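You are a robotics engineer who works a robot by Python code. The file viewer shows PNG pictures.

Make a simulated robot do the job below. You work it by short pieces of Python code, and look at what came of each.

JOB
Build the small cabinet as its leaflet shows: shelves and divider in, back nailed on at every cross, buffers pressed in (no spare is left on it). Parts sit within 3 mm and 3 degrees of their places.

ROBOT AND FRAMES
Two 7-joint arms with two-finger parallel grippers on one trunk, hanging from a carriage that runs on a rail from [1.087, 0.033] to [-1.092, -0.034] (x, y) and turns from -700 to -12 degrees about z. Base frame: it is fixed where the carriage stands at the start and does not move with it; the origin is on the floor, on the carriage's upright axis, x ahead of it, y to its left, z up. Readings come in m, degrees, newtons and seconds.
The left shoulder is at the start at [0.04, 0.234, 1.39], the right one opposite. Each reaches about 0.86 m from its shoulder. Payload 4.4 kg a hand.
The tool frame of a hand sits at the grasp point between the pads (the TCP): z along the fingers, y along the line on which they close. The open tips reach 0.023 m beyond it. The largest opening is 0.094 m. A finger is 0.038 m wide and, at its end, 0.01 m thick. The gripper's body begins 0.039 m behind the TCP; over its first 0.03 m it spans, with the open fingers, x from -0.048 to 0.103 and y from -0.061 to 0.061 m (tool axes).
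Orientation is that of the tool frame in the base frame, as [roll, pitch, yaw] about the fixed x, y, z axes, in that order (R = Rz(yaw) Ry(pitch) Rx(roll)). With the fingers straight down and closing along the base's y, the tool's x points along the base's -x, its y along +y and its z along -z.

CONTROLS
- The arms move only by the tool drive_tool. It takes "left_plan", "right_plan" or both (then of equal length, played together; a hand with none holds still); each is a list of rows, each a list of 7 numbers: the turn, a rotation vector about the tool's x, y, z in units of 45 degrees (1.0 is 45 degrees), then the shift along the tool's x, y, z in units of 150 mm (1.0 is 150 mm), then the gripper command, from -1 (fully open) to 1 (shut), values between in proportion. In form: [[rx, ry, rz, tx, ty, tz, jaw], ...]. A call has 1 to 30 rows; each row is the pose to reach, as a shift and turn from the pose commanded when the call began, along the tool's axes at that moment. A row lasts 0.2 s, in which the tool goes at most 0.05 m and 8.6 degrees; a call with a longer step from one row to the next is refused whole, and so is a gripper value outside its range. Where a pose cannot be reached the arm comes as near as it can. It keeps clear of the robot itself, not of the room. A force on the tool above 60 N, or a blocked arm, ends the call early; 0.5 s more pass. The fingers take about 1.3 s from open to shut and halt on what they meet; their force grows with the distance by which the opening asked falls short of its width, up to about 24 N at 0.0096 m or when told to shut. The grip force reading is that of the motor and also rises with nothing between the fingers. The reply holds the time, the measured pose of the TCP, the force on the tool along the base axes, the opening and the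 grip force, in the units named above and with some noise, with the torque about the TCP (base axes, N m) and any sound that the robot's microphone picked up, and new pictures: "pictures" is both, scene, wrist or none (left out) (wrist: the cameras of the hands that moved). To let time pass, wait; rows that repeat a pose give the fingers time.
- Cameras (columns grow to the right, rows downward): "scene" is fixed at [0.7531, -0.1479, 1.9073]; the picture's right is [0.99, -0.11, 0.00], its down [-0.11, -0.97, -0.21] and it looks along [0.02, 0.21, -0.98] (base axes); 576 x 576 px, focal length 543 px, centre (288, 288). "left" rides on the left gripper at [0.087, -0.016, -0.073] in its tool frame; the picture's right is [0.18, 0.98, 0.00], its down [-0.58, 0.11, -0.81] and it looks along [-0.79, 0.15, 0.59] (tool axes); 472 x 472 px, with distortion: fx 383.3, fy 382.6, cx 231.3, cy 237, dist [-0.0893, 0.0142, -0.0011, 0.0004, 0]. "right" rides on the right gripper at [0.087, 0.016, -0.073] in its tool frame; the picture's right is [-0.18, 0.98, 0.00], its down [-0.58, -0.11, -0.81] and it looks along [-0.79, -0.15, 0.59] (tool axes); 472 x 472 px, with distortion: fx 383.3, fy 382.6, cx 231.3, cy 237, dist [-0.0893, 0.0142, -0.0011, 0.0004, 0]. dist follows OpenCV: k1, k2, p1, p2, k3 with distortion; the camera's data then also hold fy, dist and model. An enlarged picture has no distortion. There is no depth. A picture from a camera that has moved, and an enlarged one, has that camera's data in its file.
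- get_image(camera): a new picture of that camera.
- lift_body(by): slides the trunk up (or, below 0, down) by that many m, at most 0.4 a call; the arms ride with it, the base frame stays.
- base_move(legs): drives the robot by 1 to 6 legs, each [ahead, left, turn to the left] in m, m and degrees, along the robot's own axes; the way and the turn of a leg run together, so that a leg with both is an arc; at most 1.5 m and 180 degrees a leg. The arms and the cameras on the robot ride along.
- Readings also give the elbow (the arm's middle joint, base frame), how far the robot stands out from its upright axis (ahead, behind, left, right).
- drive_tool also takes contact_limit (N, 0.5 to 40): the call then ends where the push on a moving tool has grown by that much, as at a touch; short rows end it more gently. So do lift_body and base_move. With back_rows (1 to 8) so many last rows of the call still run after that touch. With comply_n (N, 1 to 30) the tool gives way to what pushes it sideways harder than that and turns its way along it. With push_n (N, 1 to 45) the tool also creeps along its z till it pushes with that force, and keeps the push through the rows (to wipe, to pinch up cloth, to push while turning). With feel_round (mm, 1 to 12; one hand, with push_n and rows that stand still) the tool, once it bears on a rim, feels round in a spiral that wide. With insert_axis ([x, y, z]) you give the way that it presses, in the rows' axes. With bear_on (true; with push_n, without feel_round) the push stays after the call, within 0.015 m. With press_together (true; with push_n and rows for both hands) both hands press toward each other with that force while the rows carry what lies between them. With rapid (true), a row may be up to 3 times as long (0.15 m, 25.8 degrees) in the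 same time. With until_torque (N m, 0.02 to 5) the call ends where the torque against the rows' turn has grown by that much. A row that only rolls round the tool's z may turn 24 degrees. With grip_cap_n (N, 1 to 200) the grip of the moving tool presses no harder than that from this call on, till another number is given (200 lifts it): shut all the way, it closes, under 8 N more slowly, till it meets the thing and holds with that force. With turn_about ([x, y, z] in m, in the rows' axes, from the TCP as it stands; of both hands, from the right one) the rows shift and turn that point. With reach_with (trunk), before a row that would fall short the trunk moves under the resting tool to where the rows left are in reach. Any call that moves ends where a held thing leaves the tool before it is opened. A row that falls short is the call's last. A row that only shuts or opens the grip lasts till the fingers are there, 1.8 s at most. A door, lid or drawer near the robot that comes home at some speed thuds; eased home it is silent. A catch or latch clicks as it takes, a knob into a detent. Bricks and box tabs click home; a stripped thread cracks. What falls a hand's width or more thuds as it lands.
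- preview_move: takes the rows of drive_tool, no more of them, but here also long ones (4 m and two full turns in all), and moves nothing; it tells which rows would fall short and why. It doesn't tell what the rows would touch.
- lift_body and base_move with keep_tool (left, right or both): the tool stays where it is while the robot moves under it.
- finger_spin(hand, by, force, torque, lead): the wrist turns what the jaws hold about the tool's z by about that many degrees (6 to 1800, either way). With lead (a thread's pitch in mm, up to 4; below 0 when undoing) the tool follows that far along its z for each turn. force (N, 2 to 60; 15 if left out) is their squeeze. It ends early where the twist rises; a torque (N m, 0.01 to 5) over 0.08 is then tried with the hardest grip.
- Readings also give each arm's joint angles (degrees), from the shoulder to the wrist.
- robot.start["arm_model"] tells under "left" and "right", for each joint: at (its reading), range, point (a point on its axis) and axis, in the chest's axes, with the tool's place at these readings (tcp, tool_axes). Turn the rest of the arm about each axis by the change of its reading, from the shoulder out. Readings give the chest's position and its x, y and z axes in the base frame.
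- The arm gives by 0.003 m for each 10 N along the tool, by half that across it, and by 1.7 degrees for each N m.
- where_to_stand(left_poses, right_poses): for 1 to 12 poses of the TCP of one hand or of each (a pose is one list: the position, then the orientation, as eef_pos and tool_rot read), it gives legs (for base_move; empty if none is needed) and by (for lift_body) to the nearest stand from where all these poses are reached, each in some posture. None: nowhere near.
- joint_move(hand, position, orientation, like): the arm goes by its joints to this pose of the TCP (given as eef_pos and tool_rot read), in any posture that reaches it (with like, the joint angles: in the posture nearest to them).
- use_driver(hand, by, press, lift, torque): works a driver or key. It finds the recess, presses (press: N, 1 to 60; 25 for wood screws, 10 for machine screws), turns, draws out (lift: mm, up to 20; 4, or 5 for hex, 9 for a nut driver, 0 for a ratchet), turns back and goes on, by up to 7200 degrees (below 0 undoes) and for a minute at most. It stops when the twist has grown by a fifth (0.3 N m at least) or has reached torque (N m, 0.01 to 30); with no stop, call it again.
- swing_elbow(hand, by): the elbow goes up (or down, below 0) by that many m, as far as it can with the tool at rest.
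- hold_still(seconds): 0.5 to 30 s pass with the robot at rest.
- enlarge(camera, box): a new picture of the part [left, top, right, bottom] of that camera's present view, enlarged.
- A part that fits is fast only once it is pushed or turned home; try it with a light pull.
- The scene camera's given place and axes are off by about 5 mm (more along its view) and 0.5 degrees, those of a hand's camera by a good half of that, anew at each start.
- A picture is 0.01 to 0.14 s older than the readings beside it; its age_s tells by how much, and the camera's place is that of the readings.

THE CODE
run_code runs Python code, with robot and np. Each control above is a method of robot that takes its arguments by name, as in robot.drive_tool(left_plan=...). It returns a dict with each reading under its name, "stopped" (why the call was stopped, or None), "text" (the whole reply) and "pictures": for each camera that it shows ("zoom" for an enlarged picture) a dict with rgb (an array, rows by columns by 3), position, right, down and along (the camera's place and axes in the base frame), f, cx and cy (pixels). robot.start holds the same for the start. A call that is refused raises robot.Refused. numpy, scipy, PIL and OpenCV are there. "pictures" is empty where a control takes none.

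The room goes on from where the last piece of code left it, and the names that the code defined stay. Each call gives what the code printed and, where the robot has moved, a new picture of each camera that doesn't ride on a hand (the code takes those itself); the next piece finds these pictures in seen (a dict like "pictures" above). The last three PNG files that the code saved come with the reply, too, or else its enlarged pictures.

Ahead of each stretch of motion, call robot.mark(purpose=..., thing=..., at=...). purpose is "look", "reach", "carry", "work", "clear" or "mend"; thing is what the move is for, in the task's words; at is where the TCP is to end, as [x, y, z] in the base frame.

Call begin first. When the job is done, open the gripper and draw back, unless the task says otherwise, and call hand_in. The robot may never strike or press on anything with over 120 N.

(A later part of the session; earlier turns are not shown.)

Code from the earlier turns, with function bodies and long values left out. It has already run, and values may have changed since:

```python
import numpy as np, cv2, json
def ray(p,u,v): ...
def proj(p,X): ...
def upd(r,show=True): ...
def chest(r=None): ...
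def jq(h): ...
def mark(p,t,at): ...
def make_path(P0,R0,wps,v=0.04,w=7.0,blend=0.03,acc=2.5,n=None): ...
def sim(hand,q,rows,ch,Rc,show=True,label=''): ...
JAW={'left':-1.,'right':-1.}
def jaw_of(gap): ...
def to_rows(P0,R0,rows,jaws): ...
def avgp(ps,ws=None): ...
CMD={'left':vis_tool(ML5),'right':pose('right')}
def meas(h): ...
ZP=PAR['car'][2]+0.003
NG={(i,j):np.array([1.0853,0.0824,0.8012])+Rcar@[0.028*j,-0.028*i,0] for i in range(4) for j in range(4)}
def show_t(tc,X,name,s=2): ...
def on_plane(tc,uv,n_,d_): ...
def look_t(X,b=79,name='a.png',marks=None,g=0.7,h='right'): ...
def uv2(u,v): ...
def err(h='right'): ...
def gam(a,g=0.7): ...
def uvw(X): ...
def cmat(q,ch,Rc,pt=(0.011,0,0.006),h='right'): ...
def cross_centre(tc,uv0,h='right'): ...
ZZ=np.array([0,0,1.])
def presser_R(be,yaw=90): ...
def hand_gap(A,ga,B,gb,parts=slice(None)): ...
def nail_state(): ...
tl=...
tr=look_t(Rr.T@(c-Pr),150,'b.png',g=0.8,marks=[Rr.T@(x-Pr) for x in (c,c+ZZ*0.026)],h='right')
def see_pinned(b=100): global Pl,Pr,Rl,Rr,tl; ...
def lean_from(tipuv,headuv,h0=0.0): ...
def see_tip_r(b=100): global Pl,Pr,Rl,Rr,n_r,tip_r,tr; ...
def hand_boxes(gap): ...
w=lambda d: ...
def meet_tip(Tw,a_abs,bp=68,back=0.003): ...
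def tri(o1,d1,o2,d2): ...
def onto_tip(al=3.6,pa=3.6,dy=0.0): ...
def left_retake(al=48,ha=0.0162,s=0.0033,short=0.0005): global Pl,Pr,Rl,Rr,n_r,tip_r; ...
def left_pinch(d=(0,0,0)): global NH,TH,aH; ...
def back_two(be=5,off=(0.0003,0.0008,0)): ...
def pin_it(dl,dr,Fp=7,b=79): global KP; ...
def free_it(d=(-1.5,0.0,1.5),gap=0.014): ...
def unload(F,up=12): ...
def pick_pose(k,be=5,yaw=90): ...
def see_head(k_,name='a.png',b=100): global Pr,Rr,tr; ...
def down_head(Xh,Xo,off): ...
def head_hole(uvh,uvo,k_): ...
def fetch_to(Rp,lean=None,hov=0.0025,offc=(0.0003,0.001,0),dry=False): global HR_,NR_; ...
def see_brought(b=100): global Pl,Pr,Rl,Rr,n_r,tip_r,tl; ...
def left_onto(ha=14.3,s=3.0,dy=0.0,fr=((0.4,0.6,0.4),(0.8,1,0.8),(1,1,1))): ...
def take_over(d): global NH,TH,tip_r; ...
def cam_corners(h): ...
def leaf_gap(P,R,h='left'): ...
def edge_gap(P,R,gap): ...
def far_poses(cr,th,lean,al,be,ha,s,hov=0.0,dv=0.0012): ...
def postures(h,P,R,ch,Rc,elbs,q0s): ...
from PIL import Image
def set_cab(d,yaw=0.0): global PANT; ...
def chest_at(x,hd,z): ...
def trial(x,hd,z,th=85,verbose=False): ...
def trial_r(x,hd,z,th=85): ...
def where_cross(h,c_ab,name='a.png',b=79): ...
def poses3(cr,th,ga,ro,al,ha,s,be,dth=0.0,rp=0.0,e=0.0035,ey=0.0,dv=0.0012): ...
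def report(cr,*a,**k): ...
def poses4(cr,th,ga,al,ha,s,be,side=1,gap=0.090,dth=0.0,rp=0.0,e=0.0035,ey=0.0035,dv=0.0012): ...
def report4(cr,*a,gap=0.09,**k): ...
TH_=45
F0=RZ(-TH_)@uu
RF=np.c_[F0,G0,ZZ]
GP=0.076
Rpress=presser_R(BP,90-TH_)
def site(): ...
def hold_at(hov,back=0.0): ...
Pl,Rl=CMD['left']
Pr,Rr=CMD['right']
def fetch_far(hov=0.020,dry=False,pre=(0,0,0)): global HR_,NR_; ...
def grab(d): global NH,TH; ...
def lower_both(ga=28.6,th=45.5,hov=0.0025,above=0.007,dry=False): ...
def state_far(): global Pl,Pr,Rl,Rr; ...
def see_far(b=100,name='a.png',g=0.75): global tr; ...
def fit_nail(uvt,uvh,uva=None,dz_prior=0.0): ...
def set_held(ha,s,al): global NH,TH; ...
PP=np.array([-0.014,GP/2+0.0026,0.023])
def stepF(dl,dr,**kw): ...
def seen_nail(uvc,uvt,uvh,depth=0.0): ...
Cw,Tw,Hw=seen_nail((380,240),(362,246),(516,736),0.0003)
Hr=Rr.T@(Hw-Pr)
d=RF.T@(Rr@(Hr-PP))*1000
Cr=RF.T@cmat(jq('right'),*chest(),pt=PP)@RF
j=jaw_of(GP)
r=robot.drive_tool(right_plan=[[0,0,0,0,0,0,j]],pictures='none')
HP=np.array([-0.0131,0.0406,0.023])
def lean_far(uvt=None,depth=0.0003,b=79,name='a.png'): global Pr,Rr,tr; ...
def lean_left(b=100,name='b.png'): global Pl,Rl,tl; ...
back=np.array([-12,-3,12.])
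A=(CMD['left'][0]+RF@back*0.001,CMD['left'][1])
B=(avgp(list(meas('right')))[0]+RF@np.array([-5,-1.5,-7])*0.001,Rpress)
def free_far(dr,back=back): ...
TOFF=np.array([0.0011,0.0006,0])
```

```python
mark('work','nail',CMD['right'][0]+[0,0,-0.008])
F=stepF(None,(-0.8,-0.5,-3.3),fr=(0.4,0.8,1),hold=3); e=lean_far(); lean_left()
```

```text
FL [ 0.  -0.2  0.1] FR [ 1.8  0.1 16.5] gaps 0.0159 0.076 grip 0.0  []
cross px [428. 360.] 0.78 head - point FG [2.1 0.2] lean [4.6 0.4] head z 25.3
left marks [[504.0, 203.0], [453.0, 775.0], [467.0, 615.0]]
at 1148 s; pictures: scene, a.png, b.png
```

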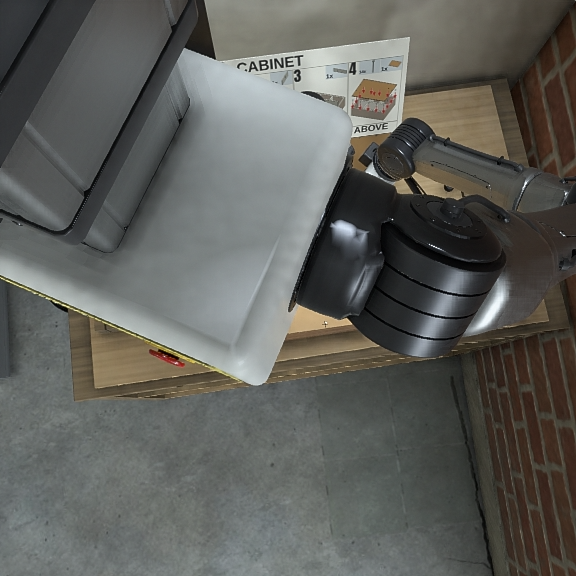

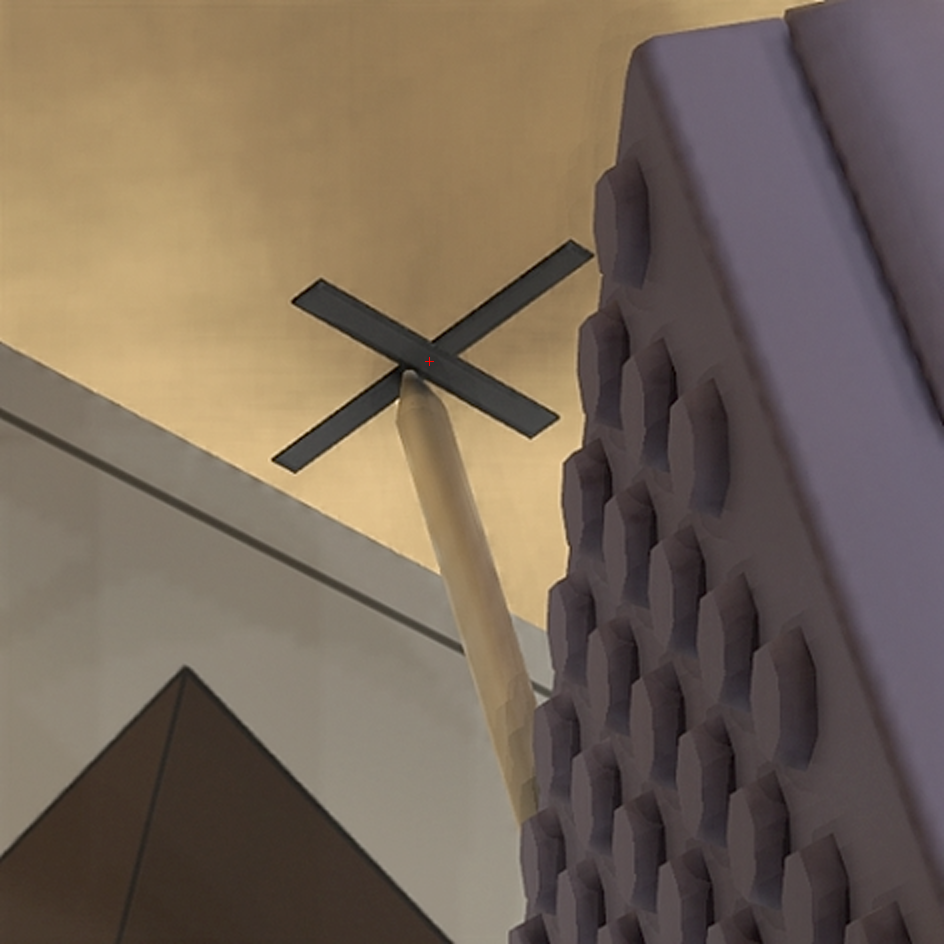

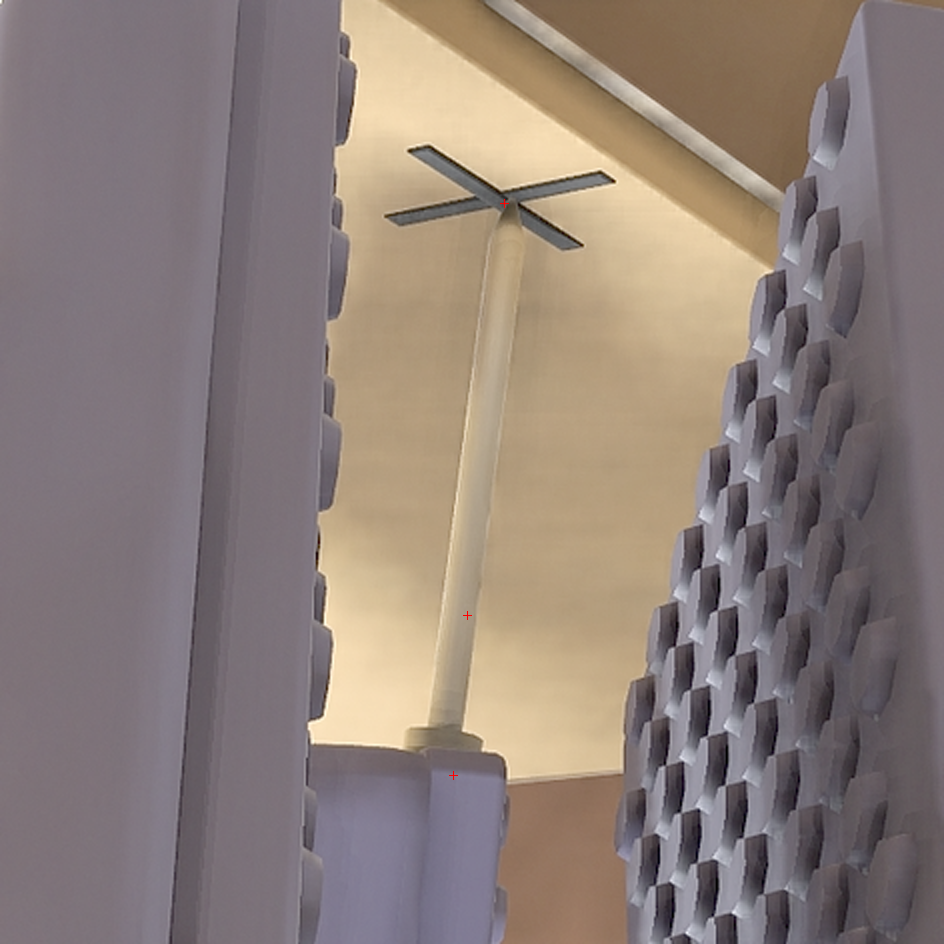

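```python
F=stepF(None,[(-0.8,-0.1,-0.8),(-0.6,-0.3,-3.0),(-0.2,-0.5,-5.0),(0.0,-0.5,-6.2)],hold=3); e=lean_far(depth=0.0015); lean_left()
```

```text
FL [ 0.3 -0.1  0.1] FR [ 1.7  0.3 16.7] gaps 0.0159 0.076 grip 0.0  []
cross px [444. 330.] 0.7 head - point FG [6.9 1.9] lean [16.3  4.6] head z 19.0
left marks [[500.0, 203.0], [449.0, 773.0], [463.0, 614.0]]
at 1150 s; pictures: scene, a.png, b.png
```

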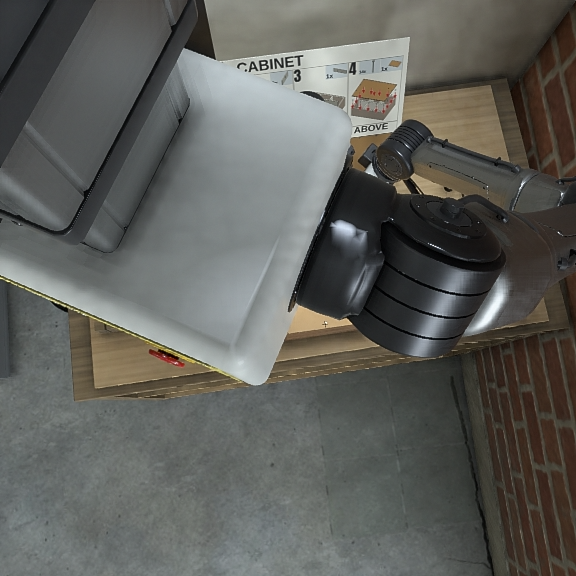

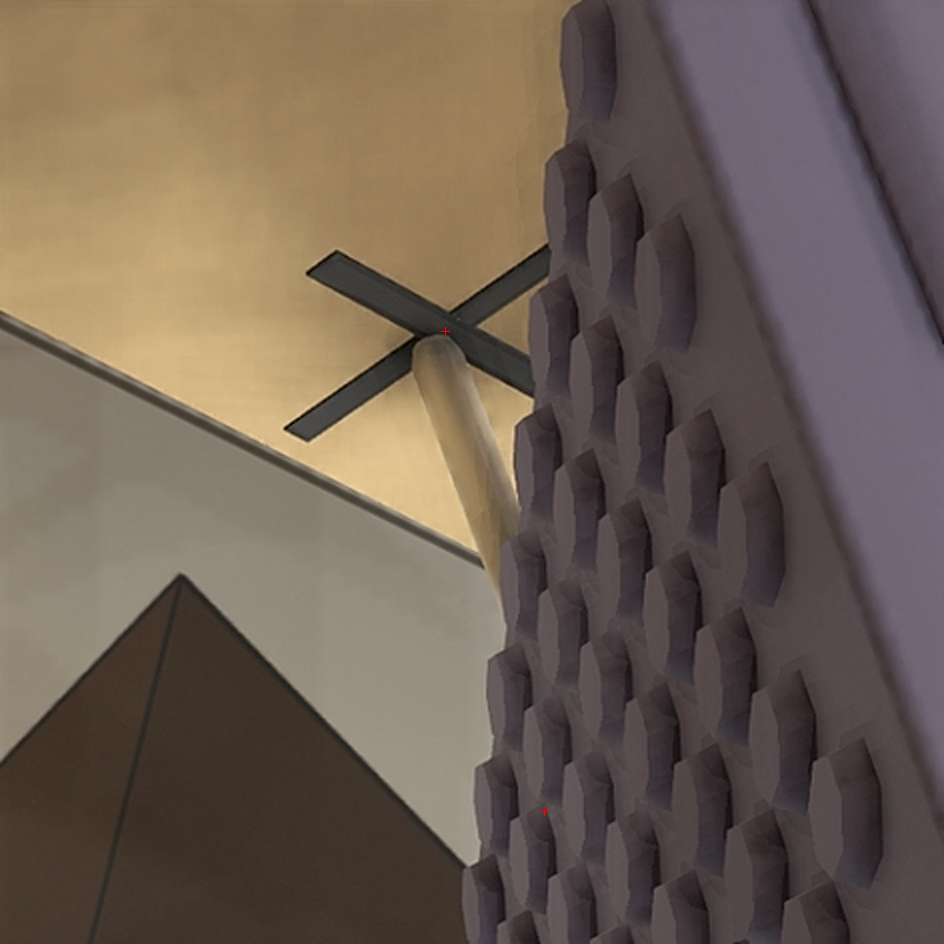

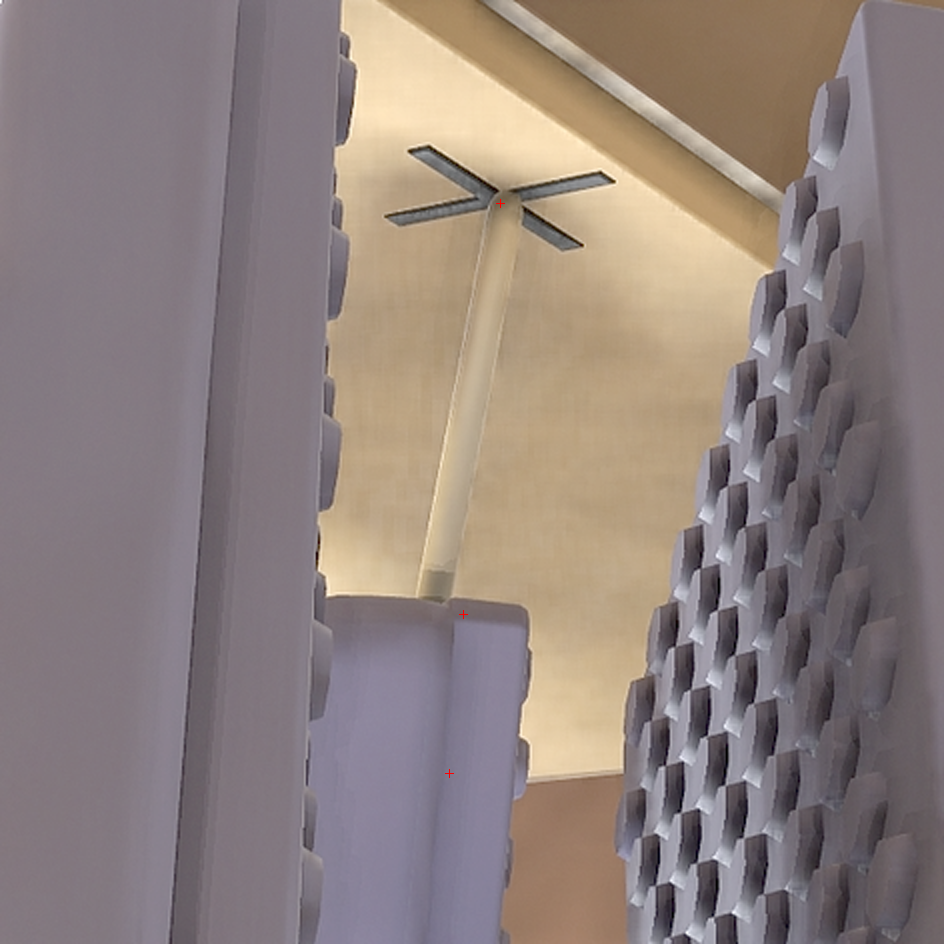

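```python
F=stepF(None,(0.2,1.5,-1.2),fr=(0.4,0.8,1),hold=3); e=lean_far(depth=0.0072); lean_left()
```

```text
FL [ 0.4  0.2 -0. ] FR [-0.5 -1.6 14.9] gaps 0.0159 0.0764 grip 0.1  []
cross px [460. 330.] 0.56 head - point FG [2.9 1.4] lean [8.8 4.2] head z 17.2
left marks [[506.0, 198.0], [454.0, 767.0], [468.0, 608.0]]
at 1152 s; pictures: scene, a.png, b.png
```

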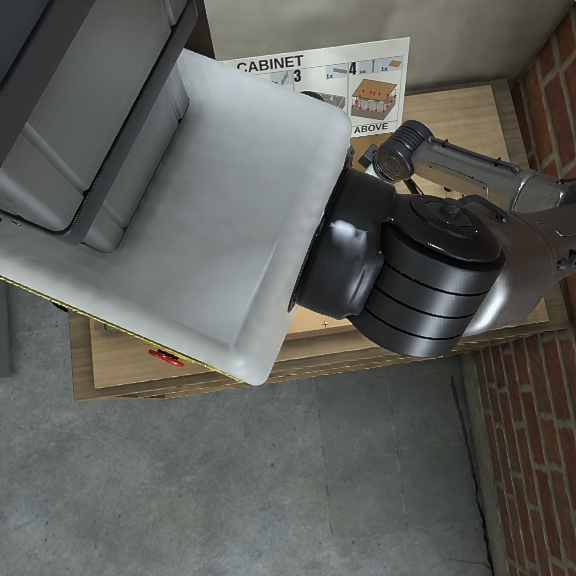

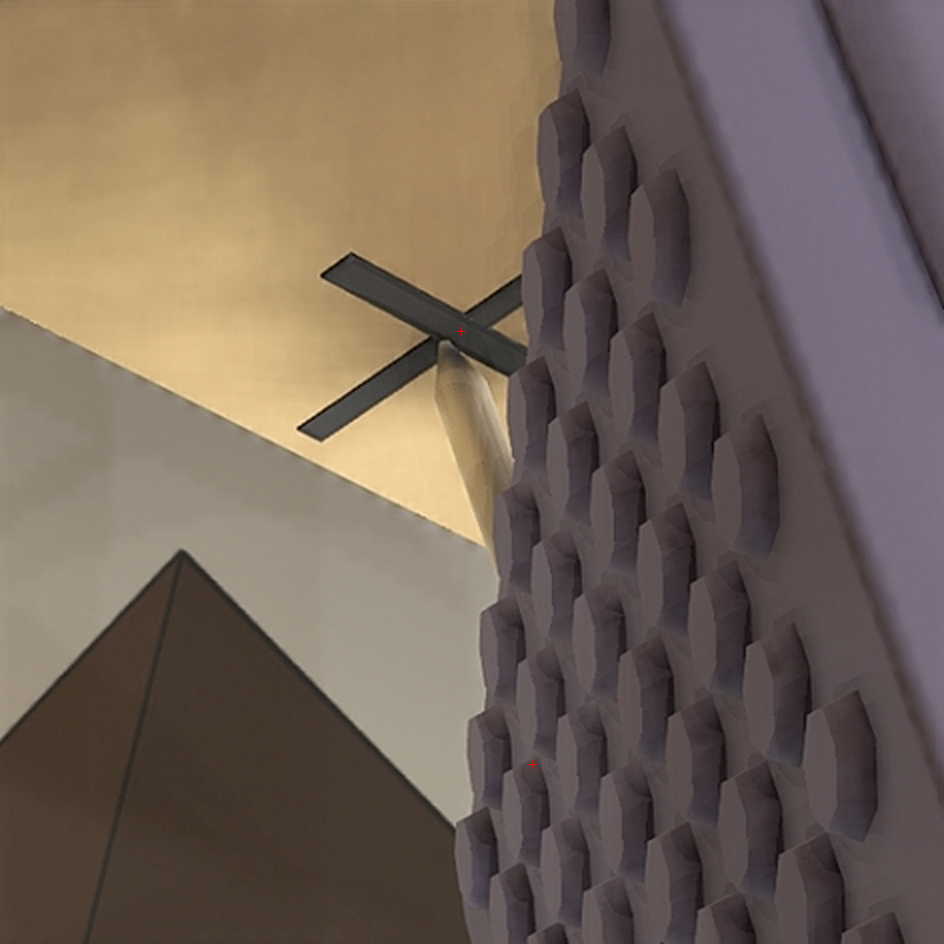

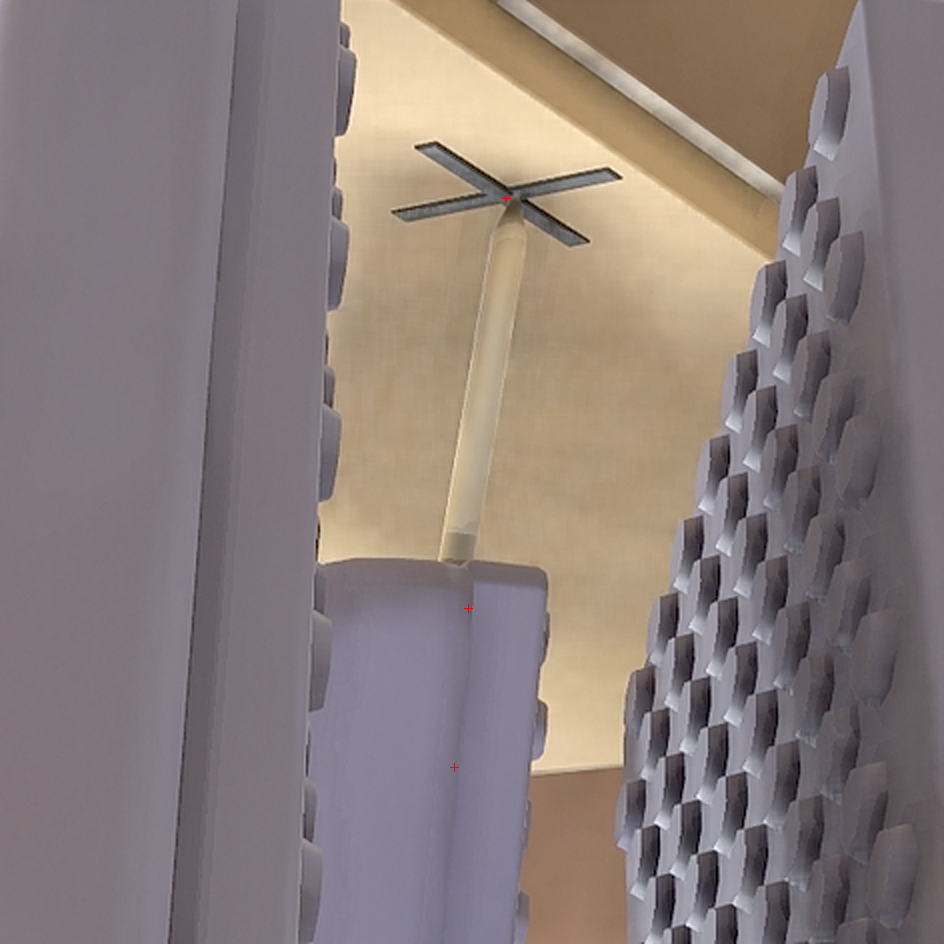

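```python
mark('mend','nail',CMD['right'][0]+[0,0,0.010])
f=F['right']; d=Cr@(f-np.array([0,0,3.0])); print(d.round(1))
F=stepF(None,d,fr=(0.25,0.5,0.75,1),hold=3); lean_left(name='a.png')
print('head z',((avgp(list(meas('right')))[0]+CMD['right'][1]@HP)[2]-ZP)*1000)
```

```text
[-2.9 -0.6  5.5]
FL [ 0.1 -0.2  0. ] FR [1.6 0.3 2.9] gaps 0.0159 0.076 grip 0.1  []
left marks [[499.0, 197.0], [448.0, 766.0], [462.0, 607.0]]
head z 16.944918979922008
at 1154 s; pictures: scene, a.png
```

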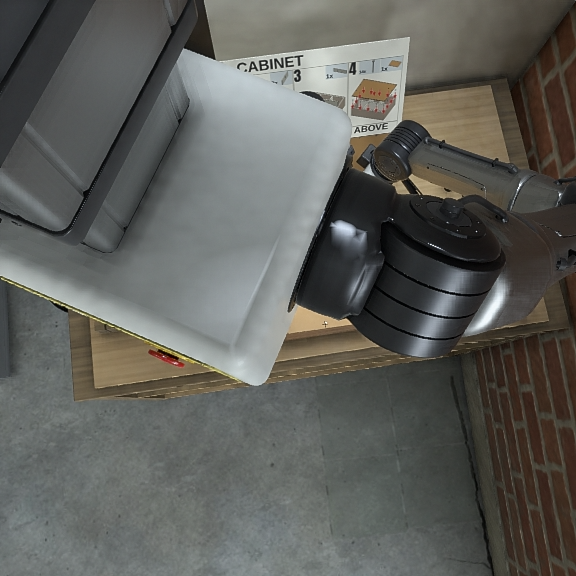

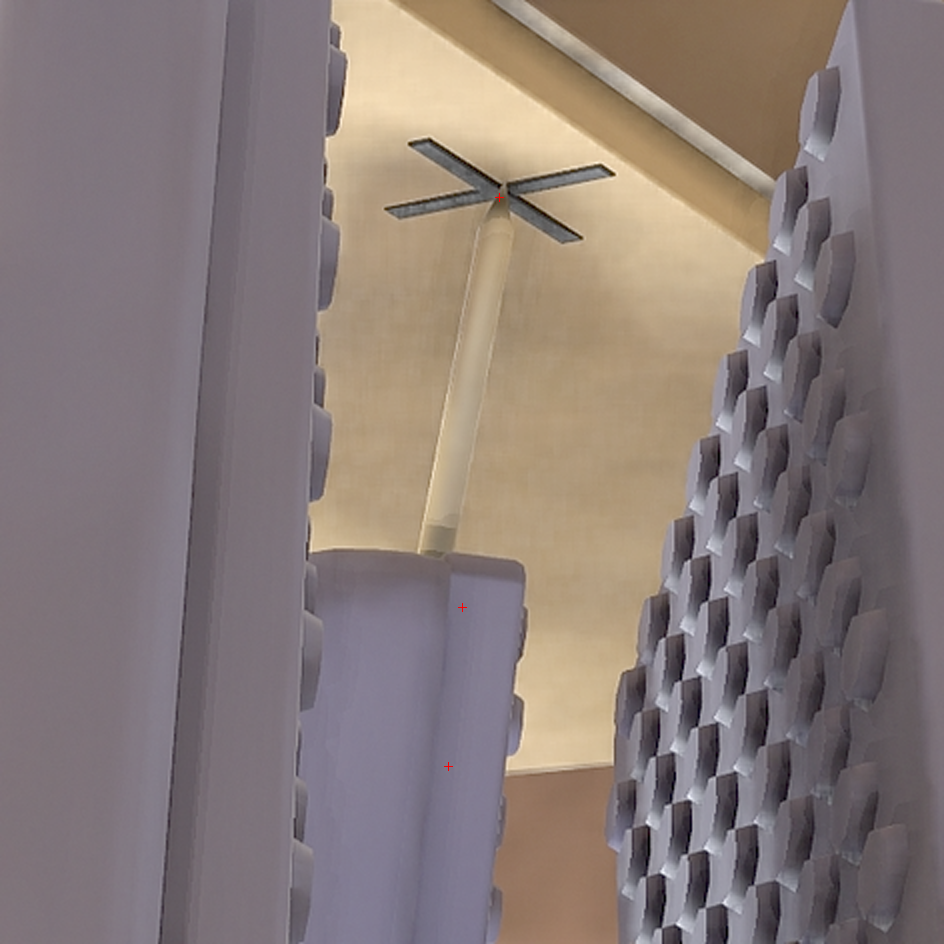

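```python
F=stepF(None,(1.5,0,6.0),fr=(0.4,0.8,1),hold=2); lean_left(name='a.png')
Pr,Rr=avgp(list(meas('right'))); tr=look_t(HP+Rr.T@[0,0,-0.012],79,'b.png',g=0.75,marks=[HP,HP+Rr.T@[0,0,-0.017]],h='right')
```

```text
FL [-0.   0.6  0.6] FR [ 0.  -0.  -0.2] gaps 0.0159 0.0761 grip 0.0  []
left marks [[498.0, 200.0], [446.0, 770.0], [461.0, 611.0]]
at 1155 s; pictures: scene, a.png, b.png
```

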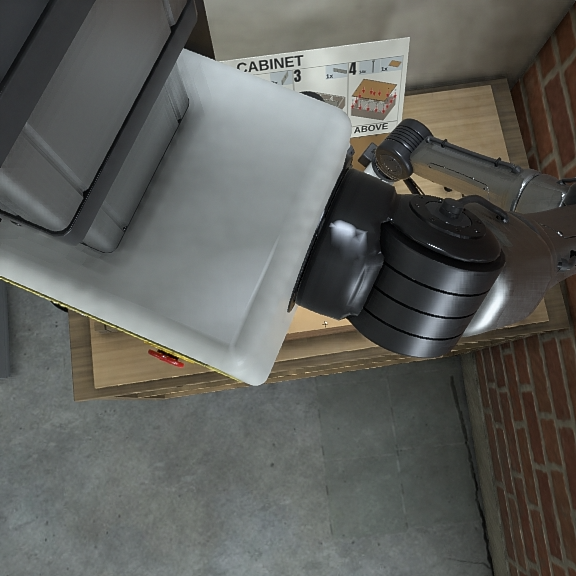

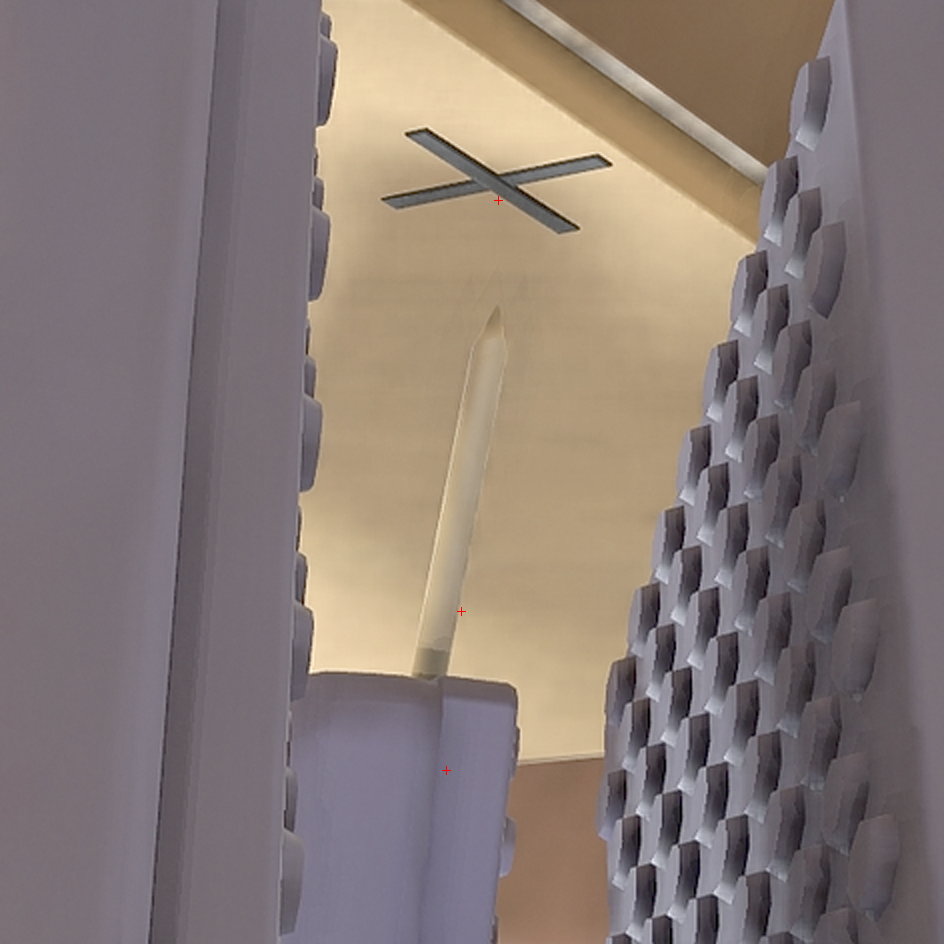

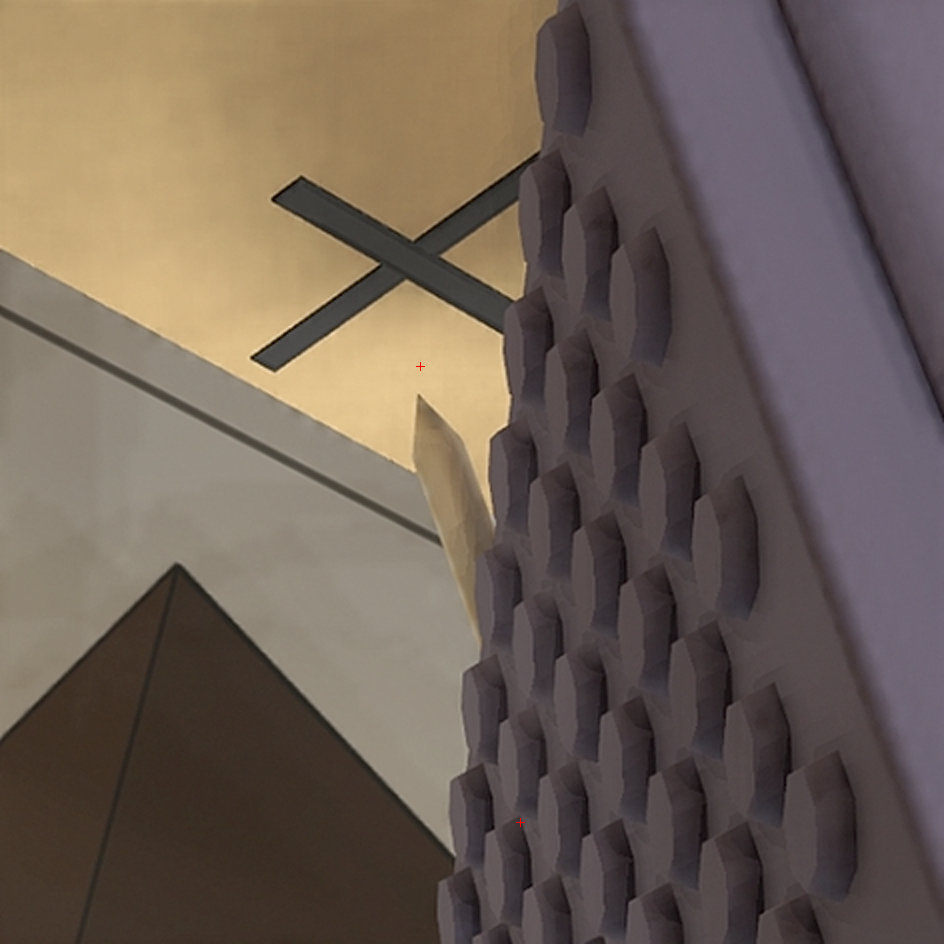

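```python
def rays2(uvl,uvr):
    o1,d1=ray(tl,*uv2(*uvl)); o1=Pl+Rl@o1; d1=Rl@d1; o2,d2=ray(tr,*uv2(*uvr)); o2=Pr+Rr@o2; d2=Rr@d2
    t=np.linalg.lstsq(np.c_[d1,-d2],o2-o1,rcond=None)[0]; a,b=o1+d1*t[0],o2+d2*t[1]; return a,b
a,b=rays2((498,306),(419,395)); print('miss',((a-b)*1000).round(1),'tip in right',(Rr.T@(b-Pr)*1000).round(1))
for L in (0.0170,0.0176,0.018): print((on_plane(tr,uv2(419,395),np.array([0,0,1.]),0.023+L)*1000).round(1))
TW=on_plane(tr,uv2(419,395),np.array([0,0,1.]),0.023+0.0174)
kh=(1,1); HOLE=NG[kh]-ZZ*0.0167; Rb=presser_R(6,90-TH_); Pe=HOLE+ZZ*0.008-Rb@TW
P,R=CMD['right']
wr=[(P+ZZ*0.035+F0*0.012,R),(np.r_[Pe[:2]+[-0.015,0.01],0.965],Rb),(Pe+ZZ*0.05,Rb),(Pe,Rb)]
rows=make_path(P,R,wr,0.04,7,0.016); print([uvw(x[0]+x[1]@TW).round(0).tolist() for x in rows]); print([uvw(x[0]+x[1]@[0.019,-0.043,0.023]).round(0).tolist() for x in rows])
print([round(hand_gap(CMD['left'],0.016,x[:2],GP)*1000) for x in rows[:5]])
q=sim('right',jq('right'),rows,*chest(),label='sim'); print((RF.T@cmat(q,*chest(),pt=PP)@RF).round(2))
```

```text
miss [ 0.5  0.8 -0.1] tip in right [-11.9  40.9  40.6]
[-11.3  40.7  40. ]
[-11.8  40.9  40.6]
[-12.2  41.   41. ]
[[92.0, 118.0, 899.0], [98.0, 112.0, 919.0], [121.0, 89.0, 927.0], [148.0, 62.0, 927.0], [174.0, 34.0, 927.0], [201.0, 7.0, 926.0], [228.0, -21.0, 926.0], [254.0, -47.0, 925.0], [265.0, -58.0, 897.0], [272.0, -62.0, 860.0], [275.0, -64.0, 823.0], [275.0, -64.0, 800.0], [275.0, -64.0, 792.0]]
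[[175.0, 154.0, 910.0], [181.0, 148.0, 930.0], [204.0, 125.0, 939.0], [230.0, 98.0, 939.0], [257.0, 70.0, 939.0], [283.0, 43.0, 940.0], [310.0, 16.0, 940.0], [336.0, -11.0, 939.0], [347.0, -21.0, 911.0], [354.0, -26.0, 874.0], [357.0, -28.0, 837.0], [357.0, -28.0, 814.0], [357.0, -28.0, 807.0]]
[6, 17, 48, 80, 115]
sim 13 rows q [  38.   54. -108.   75.   65.  -23.  -36.] elb [ 1.182 -0.076  1.288] err 0.0 0.0 margin 37.0 j 4 {}
[[ 1.13 -0.17 -0.01]
 [-0.17  0.94  0.11]
 [-0.01  0.11  0.38]]
at 1155 s; pictures: none, as the robot has not moved
```

```python
TW=np.array([-0.0118,0.0409,0.0406]); Pe=HOLE+ZZ*0.007-Rb@TW
wr=[(P+ZZ*0.042+F0*0.012,R),(np.r_[Pe[:2]+[-0.015,0.01],0.973],Rb),(Pe+ZZ*0.05,Rb),(Pe,Rb)]
rows=make_path(P,R,wr,0.04,7,0.016); rows+=[rows[-1]]*2
mark('mend','nail',Pe); r=robot.drive_tool(right_plan=to_rows(P,R,rows,[JAW['right']]*len(rows)),pictures='none'); upd(r,False); CMD['right']=rows[-1][:2]; print(r['stopped'],r['right_contact_force'],(err()*1000).round(1))
def see_hole(b=79):
    global Pr,Rr,tr
    Pr,Rr=avgp(list(meas('right'))); Xo=Rr.T@(HOLE-Pr); tr=look_t((Xo+TW)/2,b,'a.png',g=0.55,marks=[Xo,TW]); print('hole - tip FGZ',(RF.T@(HOLE-Pr-Rr@TW)*1000).round(1),(proj(tr,[Xo,TW])*2+.5).round(0).tolist())
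see_hole()
Image.fromarray(gam(robot.get_image(camera='right')['pictures']['right']['rgb'],0.8)).resize((944,944),Image.BICUBIC).save('b.png')
```

```text
None [0.0, 0.9, 0.4] [-1.3  0.   0.9]
hole - tip FGZ [ 1.2  0.1 -6.2] [[431.0, 426.0], [464.0, 593.0]]
at 1158 s; pictures: scene, a.png, b.png
```

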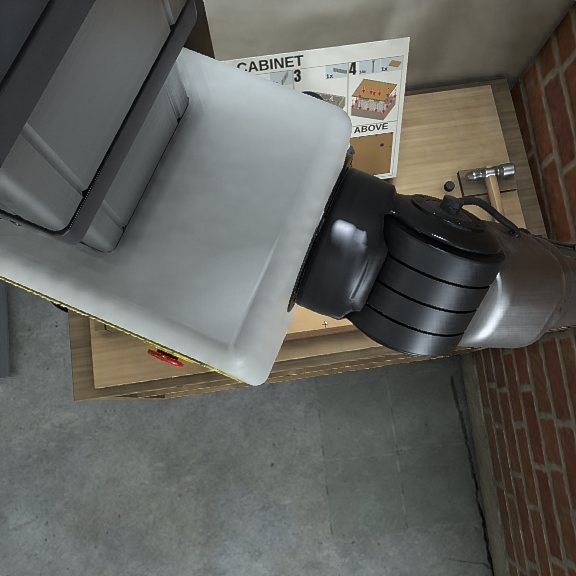

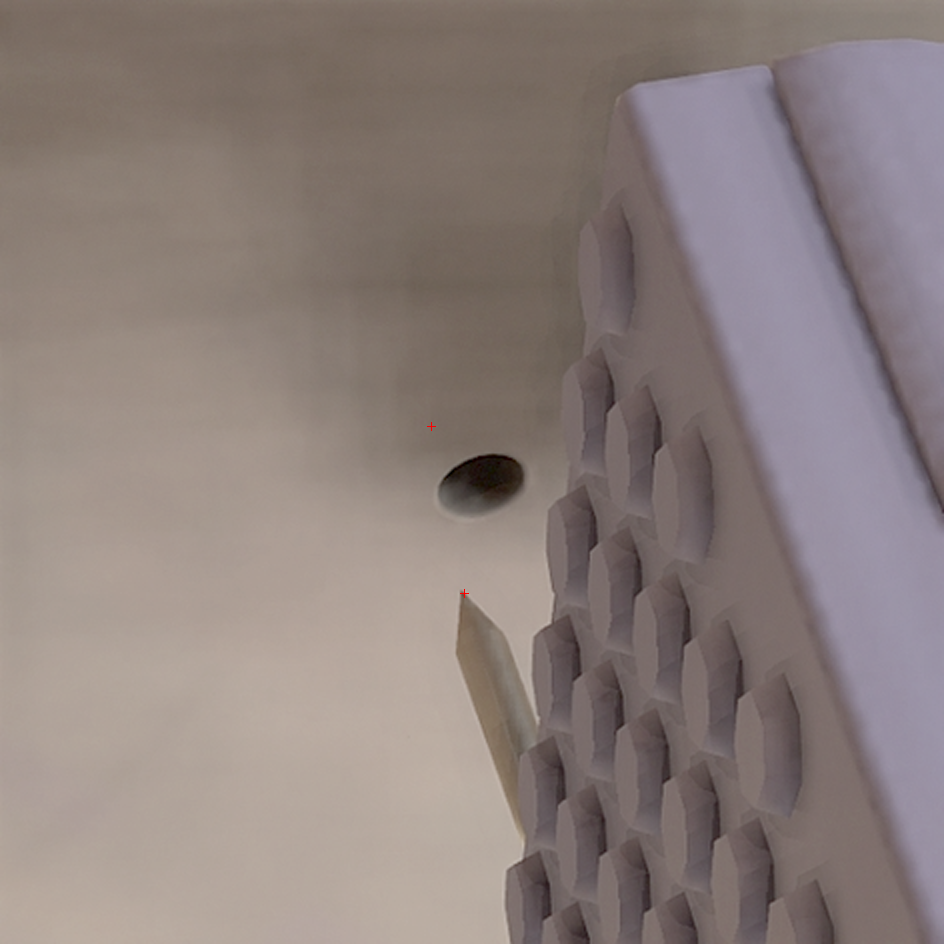

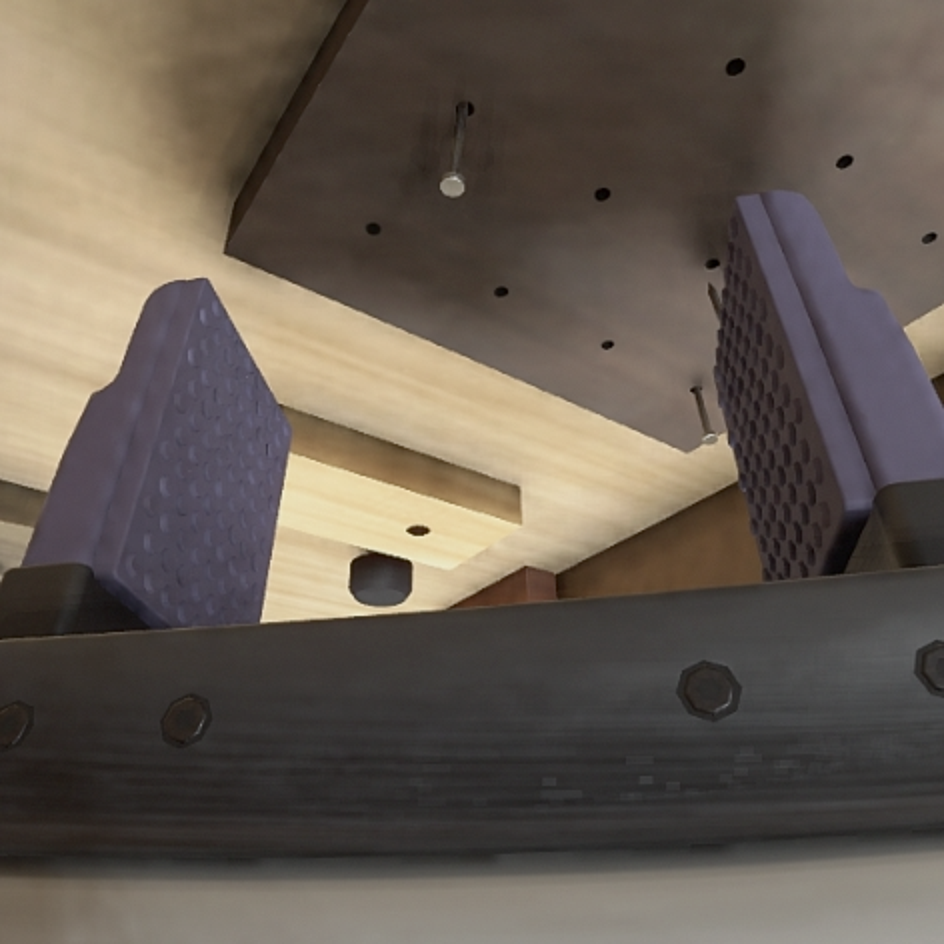

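```python
for dz in (0,0.001,0.0017):
    Xo=on_plane(tr,uv2(481,486),Rr[2],HOLE[2]+dz-Pr[2]); print(dz,(RF.T@(Rr@(Xo-TW))*1000).round(1),(RF.T@(Pr+Rr@Xo-HOLE)*1000).round(1))
Xo=on_plane(tr,uv2(481,486),Rr[2],HOLE[2]+0.0013-Pr[2]); HOLE=Pr+Rr@Xo; d=RF.T@(Rr@(Xo-TW))*1000
F=stepF(None,[(d[0]*0.8,d[1]*0.8,d[2]*0.3),(d[0],d[1],d[2]*0.7),(d[0],d[1],d[2])],hold=3); see_hole(60)
```

```text
0 [-1.8 -1.8 -6.2] [-3.  -1.9  0. ]
0.001 [-0.8 -1.5 -5.2] [-2.  -1.6  1. ]
0.0017 [-0.  -1.3 -4.5] [-1.2 -1.4  1.7]
FL [ 0.1  0.  -0. ] FR [-0.  -0.3 -0.3] gaps 0.0159 0.0761 grip 0.0  []
hole - tip FGZ [-0.6 -0.9  0.1] [[466.0, 513.0], [430.0, 497.0]]
at 1159 s; pictures: scene, a.png
```

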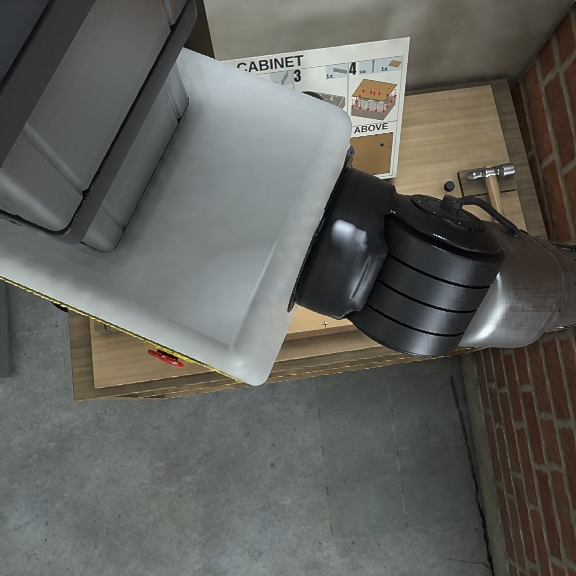

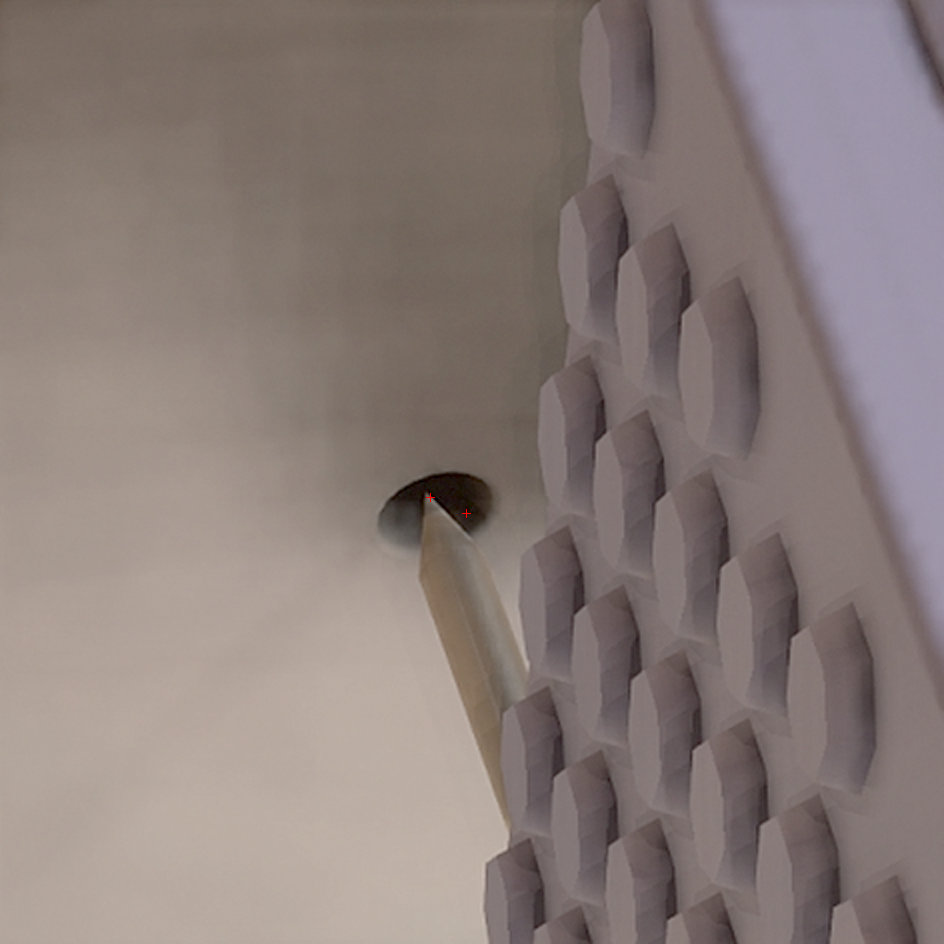

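```python
F=stepF(None,[(-0.3,0,-1.5),(-0.4,0,-3.5),(-0.4,0,-6),(-0.4,0,-8)],hold=3,contact_limit=5); see_hole(79)
```

```text
FL [0.9 0.3 0.2] FR [-0.3  0.4  0.6] gaps 0.0159 0.0761 grip 0.1 stopped in row 3 (right hand): the force on the tool changed by as much as was asked; the commanded pose now lies on the row's line, as far along as the tool got []
hole - tip FGZ [-0.6 -1.9  1.1] [[486.0, 517.0], [419.0, 488.0]]
at 1160 s; pictures: scene, a.png
```

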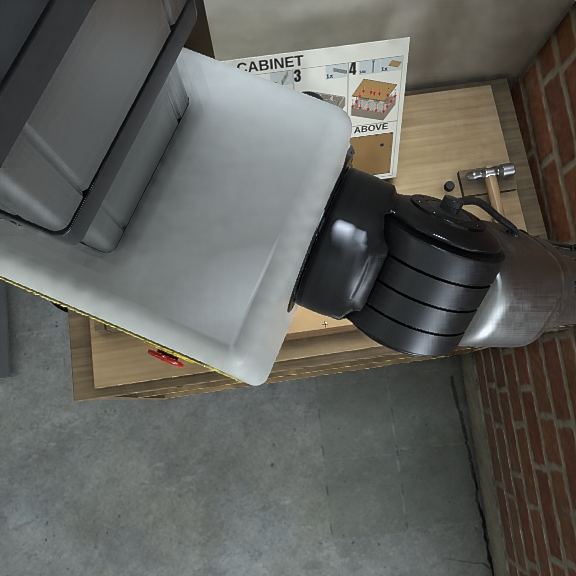

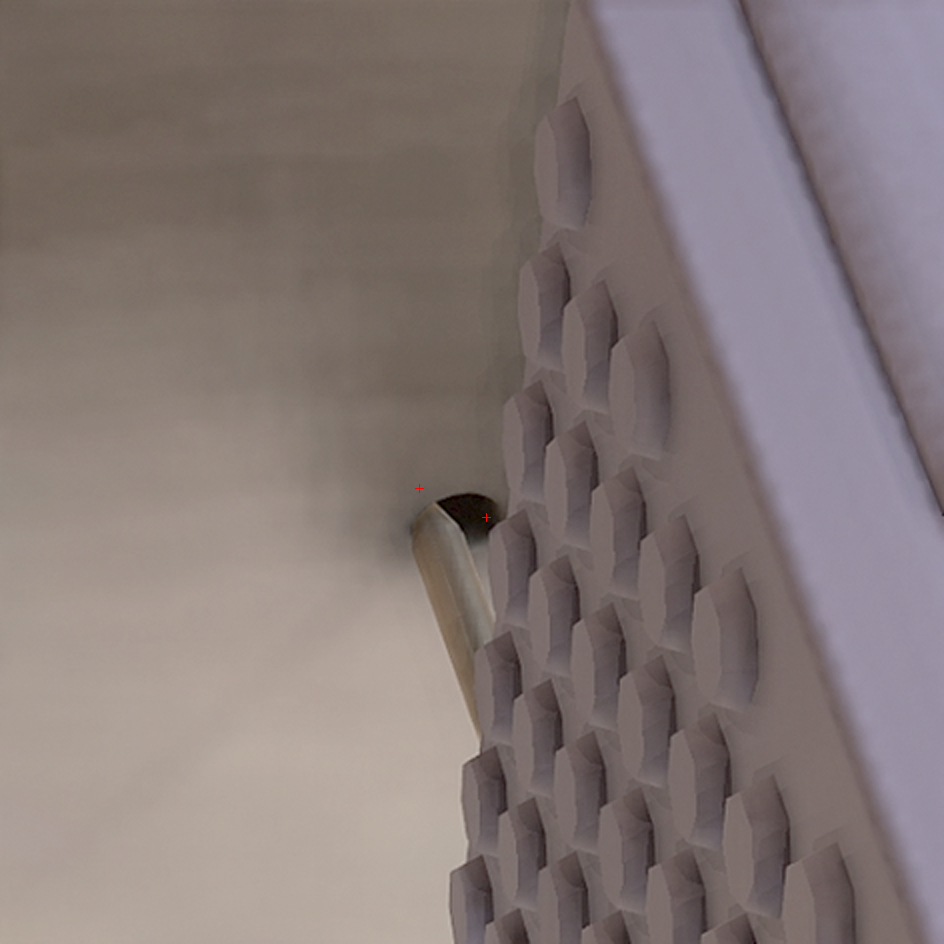

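```python
CMD['right']=(avgp(list(meas('right')))[0],Rb)
F=stepF(None,[(0,-1.0,0),(0,-1.4,-0.8),(0,-1.4,-2.2),(0,-1.2,-4),(0,-1.2,-6)],hold=3,contact_limit=7); see_hole(79)
```

```text
FL [ 0.4 -0.3  0.2] FR [0.5 0.3 0.3] gaps 0.0159 0.0761 grip 0.0  []
hole - tip FGZ [ 1.2 -1.   6. ] [[493.0, 551.0], [420.0, 441.0]]
at 1162 s; pictures: scene, a.png
```

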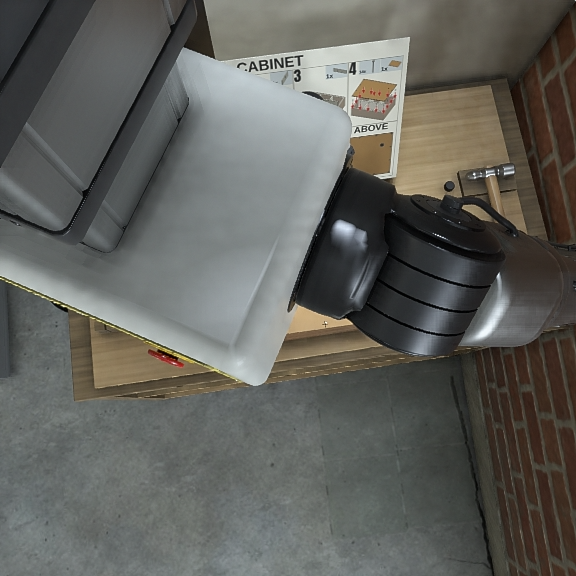

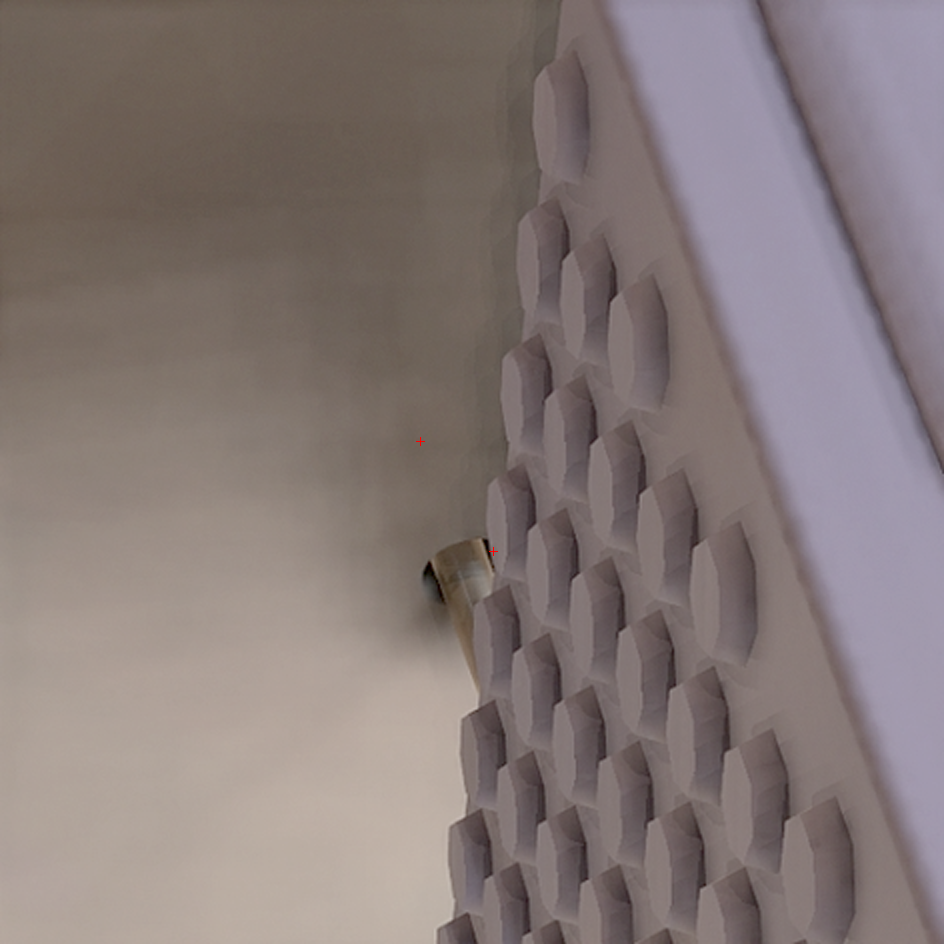

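```python
F=stepF(None,[(0.5,0,-1.5),(2.5,0,-1.8),(5,-0.4,-1.8),(8,-0.8,-1.8),(11,-1.2,-1.8),(13,-1.5,-1.8)],hold=3); see_hole(118)
```

```text
FL [-0.2  0.   0.1] FR [-12.7   1.5   0.7] gaps 0.0159 0.0757 grip 0.1  []
hole - tip FGZ [-1.  -0.2  9.2] [[472.0, 577.0], [435.0, 413.0]]
at 1164 s; pictures: scene, a.png
```

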